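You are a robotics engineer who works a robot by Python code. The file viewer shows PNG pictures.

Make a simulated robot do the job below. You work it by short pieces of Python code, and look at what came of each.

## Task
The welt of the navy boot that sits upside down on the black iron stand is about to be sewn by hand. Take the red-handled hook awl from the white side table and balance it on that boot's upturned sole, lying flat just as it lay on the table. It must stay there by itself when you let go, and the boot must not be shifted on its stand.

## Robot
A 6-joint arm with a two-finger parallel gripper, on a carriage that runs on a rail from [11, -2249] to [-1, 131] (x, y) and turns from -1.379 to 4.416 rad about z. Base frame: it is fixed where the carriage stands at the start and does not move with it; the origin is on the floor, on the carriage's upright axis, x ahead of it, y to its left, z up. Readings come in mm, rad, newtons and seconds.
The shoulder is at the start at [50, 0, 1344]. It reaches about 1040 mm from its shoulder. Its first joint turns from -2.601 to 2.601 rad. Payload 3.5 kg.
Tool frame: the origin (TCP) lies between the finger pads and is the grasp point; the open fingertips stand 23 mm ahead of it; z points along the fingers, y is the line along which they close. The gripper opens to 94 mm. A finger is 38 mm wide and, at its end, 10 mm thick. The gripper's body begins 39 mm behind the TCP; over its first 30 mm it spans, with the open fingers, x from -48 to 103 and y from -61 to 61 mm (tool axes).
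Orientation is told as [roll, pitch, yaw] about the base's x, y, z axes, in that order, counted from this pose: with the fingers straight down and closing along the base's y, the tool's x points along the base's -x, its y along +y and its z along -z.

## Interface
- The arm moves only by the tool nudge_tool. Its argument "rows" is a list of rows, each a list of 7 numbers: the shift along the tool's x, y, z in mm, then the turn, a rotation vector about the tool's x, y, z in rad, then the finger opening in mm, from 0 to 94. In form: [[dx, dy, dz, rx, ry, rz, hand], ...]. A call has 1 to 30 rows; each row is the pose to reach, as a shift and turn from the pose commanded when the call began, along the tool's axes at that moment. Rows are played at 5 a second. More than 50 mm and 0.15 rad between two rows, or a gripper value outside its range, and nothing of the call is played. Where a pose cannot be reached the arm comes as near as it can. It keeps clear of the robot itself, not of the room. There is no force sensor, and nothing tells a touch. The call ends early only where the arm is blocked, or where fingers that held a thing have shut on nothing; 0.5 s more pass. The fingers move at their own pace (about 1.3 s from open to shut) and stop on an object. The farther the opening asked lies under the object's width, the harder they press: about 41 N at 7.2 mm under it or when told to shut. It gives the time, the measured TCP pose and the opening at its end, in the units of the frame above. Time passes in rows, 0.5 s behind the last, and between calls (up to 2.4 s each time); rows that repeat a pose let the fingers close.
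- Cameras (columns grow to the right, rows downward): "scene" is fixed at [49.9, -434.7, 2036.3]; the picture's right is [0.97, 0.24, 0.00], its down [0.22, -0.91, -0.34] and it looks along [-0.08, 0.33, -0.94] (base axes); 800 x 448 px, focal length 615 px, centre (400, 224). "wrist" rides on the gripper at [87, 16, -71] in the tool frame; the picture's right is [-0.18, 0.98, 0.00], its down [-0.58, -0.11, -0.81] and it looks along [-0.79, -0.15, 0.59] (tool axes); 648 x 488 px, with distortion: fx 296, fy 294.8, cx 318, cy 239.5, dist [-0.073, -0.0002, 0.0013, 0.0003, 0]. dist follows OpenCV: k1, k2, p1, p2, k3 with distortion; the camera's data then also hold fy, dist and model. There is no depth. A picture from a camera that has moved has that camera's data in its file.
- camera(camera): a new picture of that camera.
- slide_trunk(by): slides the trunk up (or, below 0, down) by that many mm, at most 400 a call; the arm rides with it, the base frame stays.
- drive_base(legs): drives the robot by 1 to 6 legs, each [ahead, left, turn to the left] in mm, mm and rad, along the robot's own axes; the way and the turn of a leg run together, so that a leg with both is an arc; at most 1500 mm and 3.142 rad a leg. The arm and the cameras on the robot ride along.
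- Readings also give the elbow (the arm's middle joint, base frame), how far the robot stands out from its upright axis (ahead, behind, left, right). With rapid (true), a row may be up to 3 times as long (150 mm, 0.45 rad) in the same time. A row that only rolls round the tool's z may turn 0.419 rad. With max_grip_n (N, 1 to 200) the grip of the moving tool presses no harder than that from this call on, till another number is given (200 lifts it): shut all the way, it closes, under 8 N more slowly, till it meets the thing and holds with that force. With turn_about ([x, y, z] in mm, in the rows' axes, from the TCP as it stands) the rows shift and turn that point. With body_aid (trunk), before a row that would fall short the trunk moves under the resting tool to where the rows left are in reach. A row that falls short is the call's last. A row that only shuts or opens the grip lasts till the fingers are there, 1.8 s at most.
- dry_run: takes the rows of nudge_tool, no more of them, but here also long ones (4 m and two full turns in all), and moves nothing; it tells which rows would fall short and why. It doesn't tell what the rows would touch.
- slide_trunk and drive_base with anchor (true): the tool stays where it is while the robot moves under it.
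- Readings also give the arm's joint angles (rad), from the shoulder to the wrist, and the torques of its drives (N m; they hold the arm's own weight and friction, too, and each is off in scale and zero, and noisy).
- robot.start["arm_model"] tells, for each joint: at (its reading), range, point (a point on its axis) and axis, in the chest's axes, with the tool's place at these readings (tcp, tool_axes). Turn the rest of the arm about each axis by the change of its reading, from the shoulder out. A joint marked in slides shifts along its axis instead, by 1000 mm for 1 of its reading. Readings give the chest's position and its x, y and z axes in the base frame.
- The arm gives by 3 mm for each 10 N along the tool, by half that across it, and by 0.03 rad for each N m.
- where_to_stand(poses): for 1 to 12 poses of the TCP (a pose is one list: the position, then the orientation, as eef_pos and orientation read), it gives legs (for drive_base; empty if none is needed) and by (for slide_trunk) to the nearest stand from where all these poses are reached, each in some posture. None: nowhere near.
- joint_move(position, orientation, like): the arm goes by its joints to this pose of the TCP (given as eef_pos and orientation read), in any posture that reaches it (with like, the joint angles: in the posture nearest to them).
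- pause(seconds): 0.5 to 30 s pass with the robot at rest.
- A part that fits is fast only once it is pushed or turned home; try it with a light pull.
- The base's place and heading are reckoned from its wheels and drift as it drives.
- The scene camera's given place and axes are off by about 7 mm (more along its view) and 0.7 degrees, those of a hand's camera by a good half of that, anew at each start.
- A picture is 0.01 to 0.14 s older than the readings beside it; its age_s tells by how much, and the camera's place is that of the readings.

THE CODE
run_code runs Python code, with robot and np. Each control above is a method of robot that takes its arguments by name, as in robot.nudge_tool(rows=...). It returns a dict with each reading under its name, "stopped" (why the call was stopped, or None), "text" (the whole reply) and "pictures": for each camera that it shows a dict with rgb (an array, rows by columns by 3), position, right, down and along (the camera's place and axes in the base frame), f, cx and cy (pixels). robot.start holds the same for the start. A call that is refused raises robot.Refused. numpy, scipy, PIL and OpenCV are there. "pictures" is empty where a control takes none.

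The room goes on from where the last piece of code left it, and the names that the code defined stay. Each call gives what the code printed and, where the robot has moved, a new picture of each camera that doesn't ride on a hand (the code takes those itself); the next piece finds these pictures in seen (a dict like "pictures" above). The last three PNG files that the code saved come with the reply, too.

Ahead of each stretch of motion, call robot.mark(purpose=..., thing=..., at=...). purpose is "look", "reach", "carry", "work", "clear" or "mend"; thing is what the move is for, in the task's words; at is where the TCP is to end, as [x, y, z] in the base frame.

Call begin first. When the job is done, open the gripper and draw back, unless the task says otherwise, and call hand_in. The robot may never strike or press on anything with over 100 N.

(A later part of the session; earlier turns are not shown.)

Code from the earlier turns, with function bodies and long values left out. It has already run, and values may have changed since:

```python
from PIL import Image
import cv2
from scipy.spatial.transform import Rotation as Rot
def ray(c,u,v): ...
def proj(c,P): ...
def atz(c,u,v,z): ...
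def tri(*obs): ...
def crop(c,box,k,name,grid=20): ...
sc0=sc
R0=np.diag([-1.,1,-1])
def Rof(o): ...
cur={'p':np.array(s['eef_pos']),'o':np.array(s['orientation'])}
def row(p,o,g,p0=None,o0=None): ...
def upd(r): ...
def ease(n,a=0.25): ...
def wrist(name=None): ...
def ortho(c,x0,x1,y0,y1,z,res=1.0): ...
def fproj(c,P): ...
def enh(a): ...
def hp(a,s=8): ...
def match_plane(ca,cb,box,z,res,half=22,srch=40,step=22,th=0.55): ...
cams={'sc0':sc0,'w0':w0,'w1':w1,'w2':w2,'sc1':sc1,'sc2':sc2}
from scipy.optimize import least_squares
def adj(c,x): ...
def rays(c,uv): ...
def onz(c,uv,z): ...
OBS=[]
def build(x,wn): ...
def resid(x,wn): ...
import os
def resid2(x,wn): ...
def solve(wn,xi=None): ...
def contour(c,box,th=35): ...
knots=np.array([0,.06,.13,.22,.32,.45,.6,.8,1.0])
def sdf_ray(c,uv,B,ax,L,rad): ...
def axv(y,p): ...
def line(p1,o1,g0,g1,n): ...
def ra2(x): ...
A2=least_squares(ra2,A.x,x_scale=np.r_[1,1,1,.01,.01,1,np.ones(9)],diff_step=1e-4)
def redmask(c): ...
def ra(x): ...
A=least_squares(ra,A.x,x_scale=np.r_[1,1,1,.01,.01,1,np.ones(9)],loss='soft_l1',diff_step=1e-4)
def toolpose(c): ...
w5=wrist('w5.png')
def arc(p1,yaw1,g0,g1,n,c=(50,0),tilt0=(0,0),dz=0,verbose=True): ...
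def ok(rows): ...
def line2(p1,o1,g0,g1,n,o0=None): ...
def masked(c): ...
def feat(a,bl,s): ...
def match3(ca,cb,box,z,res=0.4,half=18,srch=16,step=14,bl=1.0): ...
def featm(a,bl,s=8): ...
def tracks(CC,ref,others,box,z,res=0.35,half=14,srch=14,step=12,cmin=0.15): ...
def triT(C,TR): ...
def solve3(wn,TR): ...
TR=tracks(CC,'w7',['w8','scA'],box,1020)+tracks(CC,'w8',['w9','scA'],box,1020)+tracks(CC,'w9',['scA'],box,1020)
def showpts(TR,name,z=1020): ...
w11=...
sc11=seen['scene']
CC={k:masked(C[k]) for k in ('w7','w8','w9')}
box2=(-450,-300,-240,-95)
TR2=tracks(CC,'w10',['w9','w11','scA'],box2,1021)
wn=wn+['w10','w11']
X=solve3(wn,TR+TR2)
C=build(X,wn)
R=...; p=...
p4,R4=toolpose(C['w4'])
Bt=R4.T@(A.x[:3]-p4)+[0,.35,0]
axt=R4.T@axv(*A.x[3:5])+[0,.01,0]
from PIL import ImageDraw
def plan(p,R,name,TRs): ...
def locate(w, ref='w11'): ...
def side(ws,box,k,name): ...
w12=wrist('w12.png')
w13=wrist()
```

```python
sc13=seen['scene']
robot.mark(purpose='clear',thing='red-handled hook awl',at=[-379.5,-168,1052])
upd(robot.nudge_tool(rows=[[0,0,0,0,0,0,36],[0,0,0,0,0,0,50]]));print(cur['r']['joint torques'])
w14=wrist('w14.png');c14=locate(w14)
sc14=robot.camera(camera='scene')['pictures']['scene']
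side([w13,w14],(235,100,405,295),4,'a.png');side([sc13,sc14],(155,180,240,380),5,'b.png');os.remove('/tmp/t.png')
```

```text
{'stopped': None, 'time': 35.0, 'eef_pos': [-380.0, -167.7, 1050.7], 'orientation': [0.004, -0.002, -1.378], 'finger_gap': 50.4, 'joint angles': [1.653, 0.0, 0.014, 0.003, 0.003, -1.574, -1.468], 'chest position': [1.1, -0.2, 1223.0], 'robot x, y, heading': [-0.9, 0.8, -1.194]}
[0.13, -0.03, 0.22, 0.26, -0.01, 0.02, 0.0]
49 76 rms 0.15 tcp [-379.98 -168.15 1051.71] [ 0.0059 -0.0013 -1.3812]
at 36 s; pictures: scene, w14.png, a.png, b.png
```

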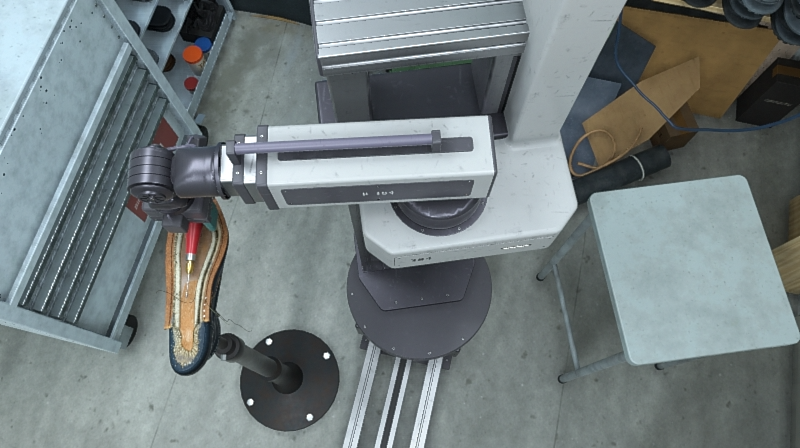

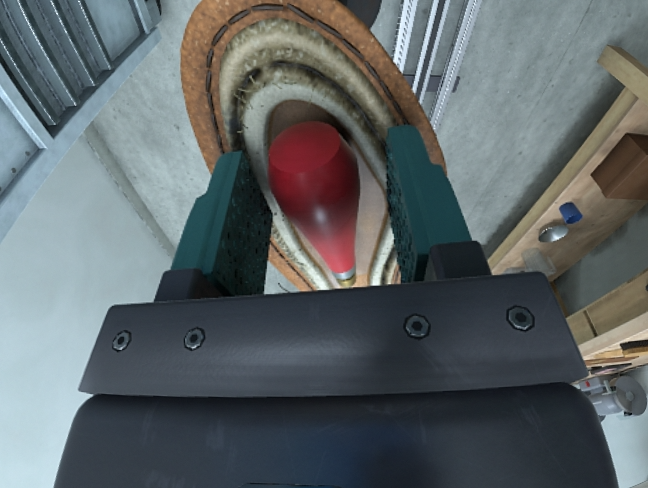

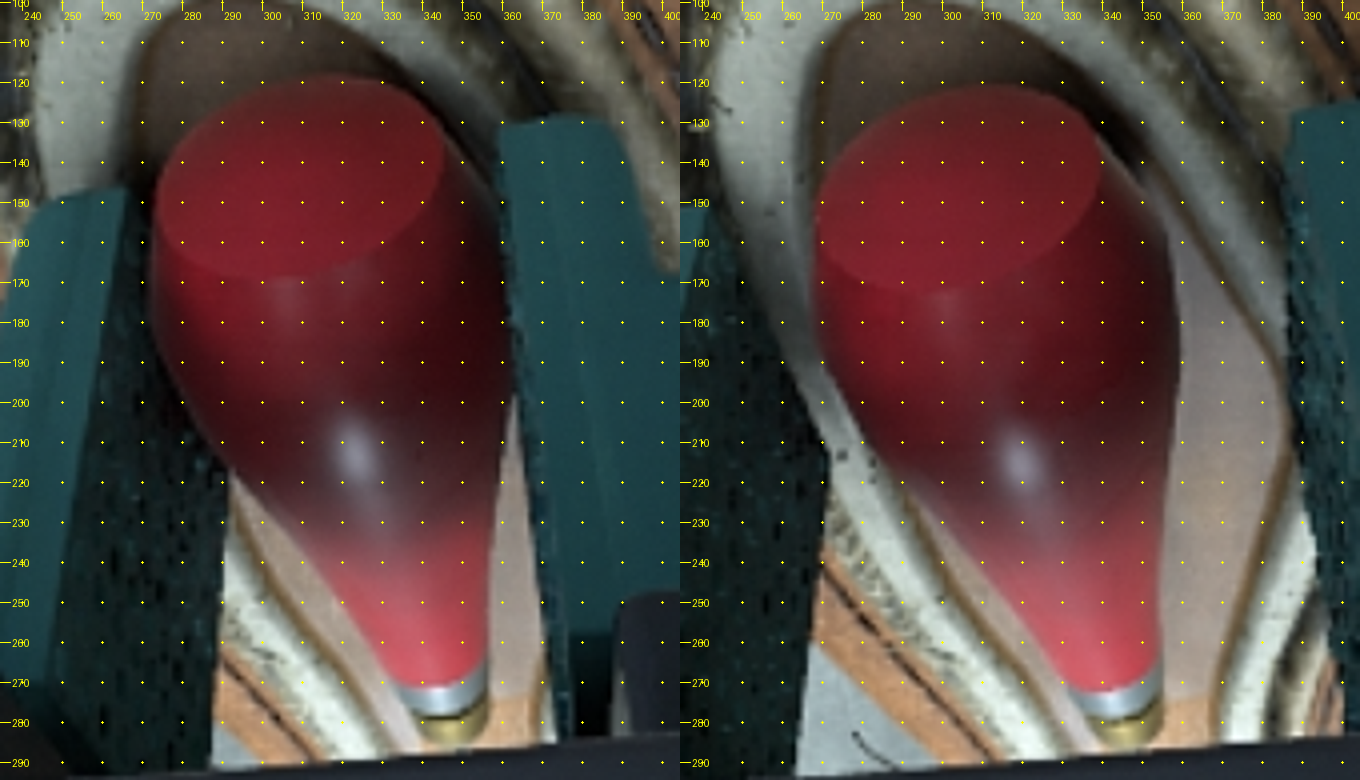

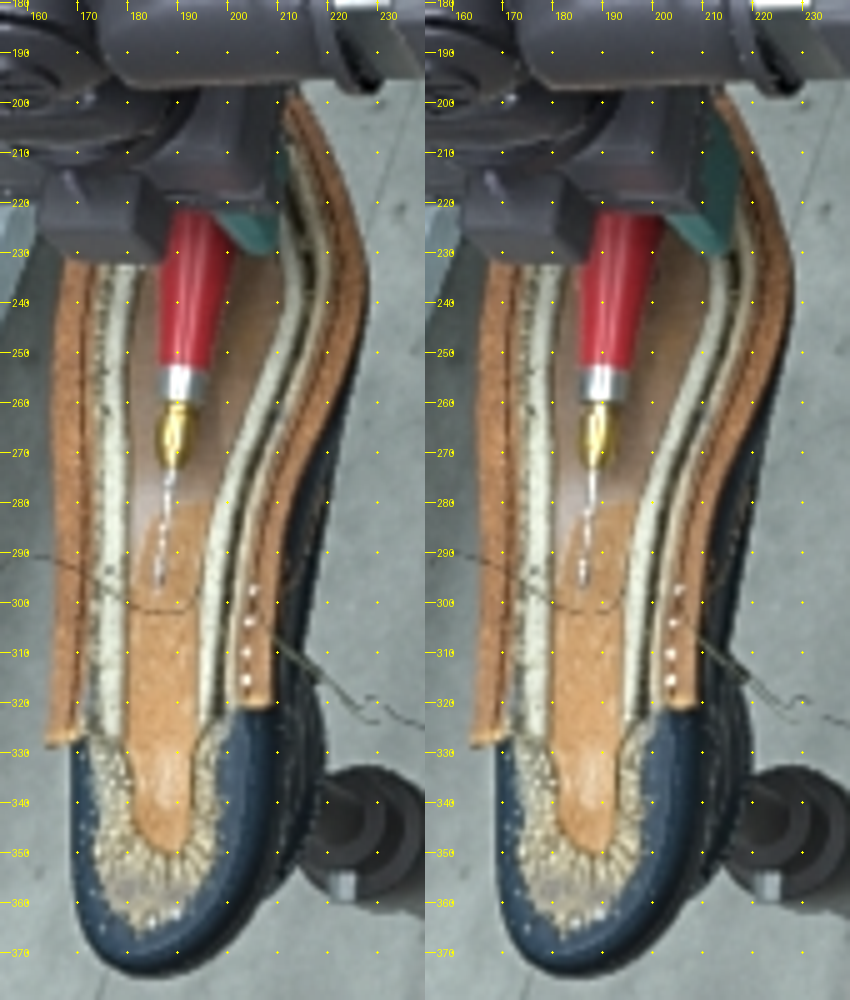

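```python
w15=wrist()
def cen(w):
    m=redmask(w)[110:180,255:370]>80;y,x=np.nonzero(m);return np.array([x.mean()+255,y.mean()+110])
print(cen(w13),cen(w14),cen(w15))
if np.linalg.norm(cen(w14)-cen(w15))<4:
    robot.mark(purpose='clear',thing='red-handled hook awl',at=[-380,-168,1222])
    upd(robot.slide_trunk(by=170))
    w16=wrist('w16.png')
    sc16=robot.camera(camera='scene')['pictures']['scene']
    side([sc0,sc14,sc16],(155,180,240,380),5,'b.png');os.remove('/tmp/t.png')
```

```text
[314.59309623 154.09937238] [309.58770244 155.82020313] [309.67672887 155.74890231]
{'stopped': None, 'time': 38.7, 'eef_pos': [-381.2, -167.0, 1222.3], 'orientation': [0.004, -0.002, -1.378], 'finger_gap': 50.4, 'joint angles': [1.653, 0.0, 0.014, 0.003, 0.003, -1.574, -1.468], 'chest position': [0.1, 0.9, 1393.3], 'robot x, y, heading': [-0.9, 0.8, -1.194]}
at 39 s; pictures: scene, w16.png, b.png
```

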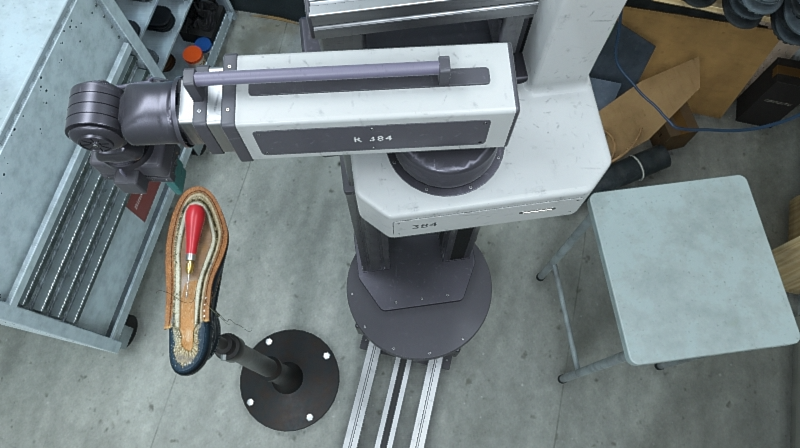

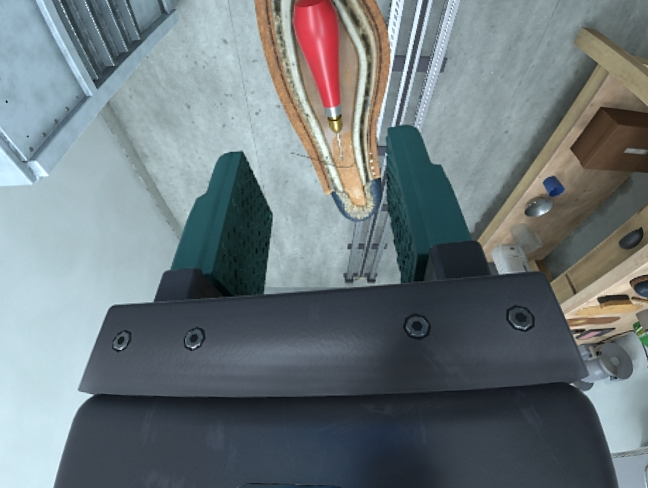

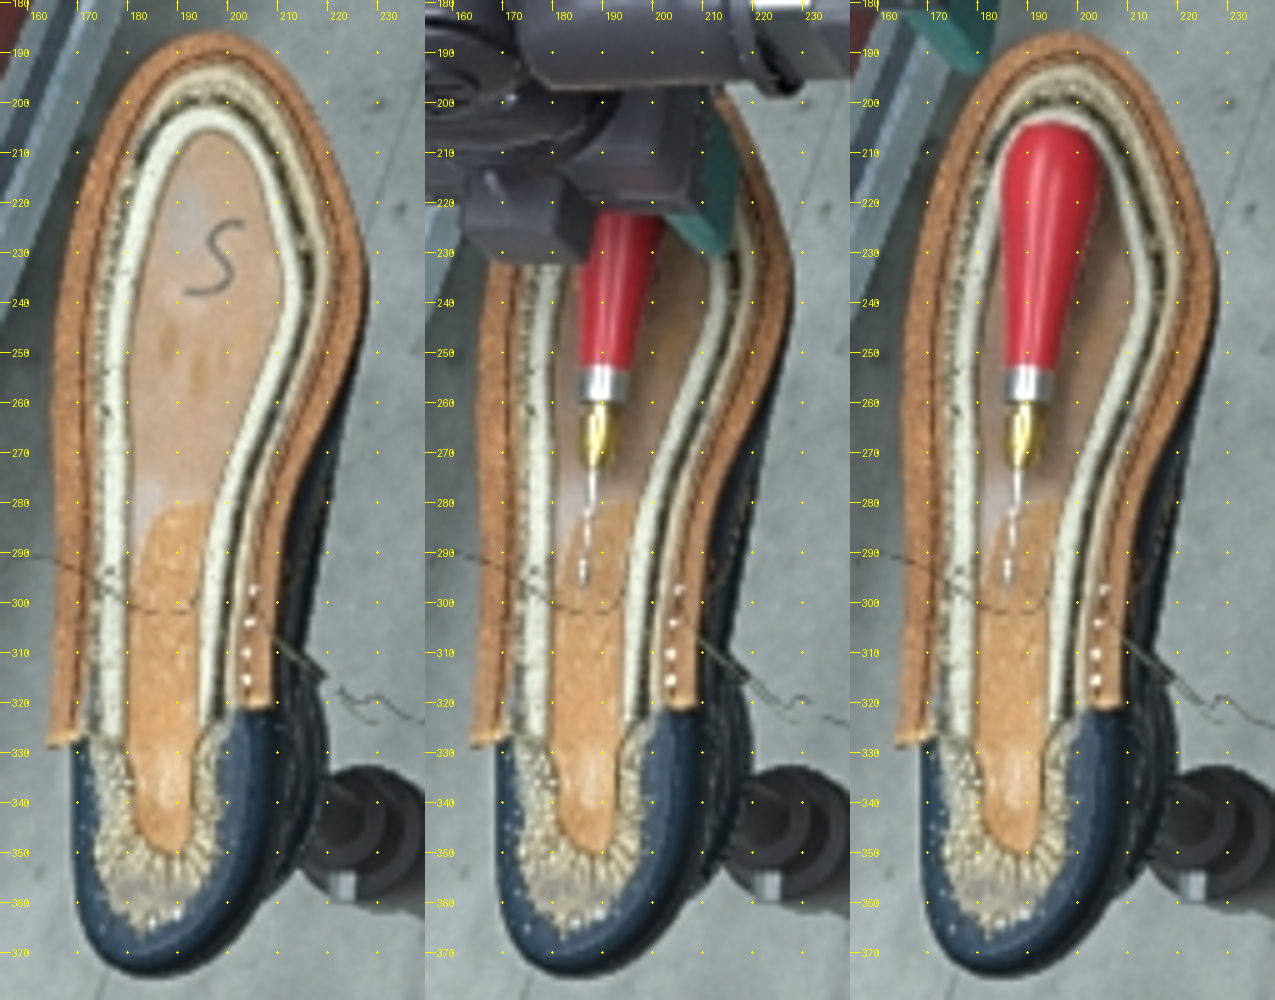

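```python
w17=wrist();sc17=robot.camera(camera='scene')['pictures']['scene']
def shift(a,b,box):
    g=lambda c:cv2.cvtColor(c['rgb'],cv2.COLOR_RGB2GRAY)[box[1]:box[3],box[0]:box[2]].astype(np.float32)
    return cv2.findTransformECC(g(a),g(b),np.eye(2,3,dtype=np.float32),cv2.MOTION_TRANSLATION)[1][:,2].round(2)
print('heel px',shift(sc0,sc17,(160,310,215,380)),'toe px',shift(sc0,sc17,(186,180,225,201)),'awl px',shift(w16,w17,(300,40,350,160)))
```

```text
heel px [-0.25 -0.02] toe px [ 0.03 -0.19] awl px [ 0.   -0.01]
at 39 s; pictures: none, as the robot has not moved
```

Request:
hand_in()

```text
Handed in.
```

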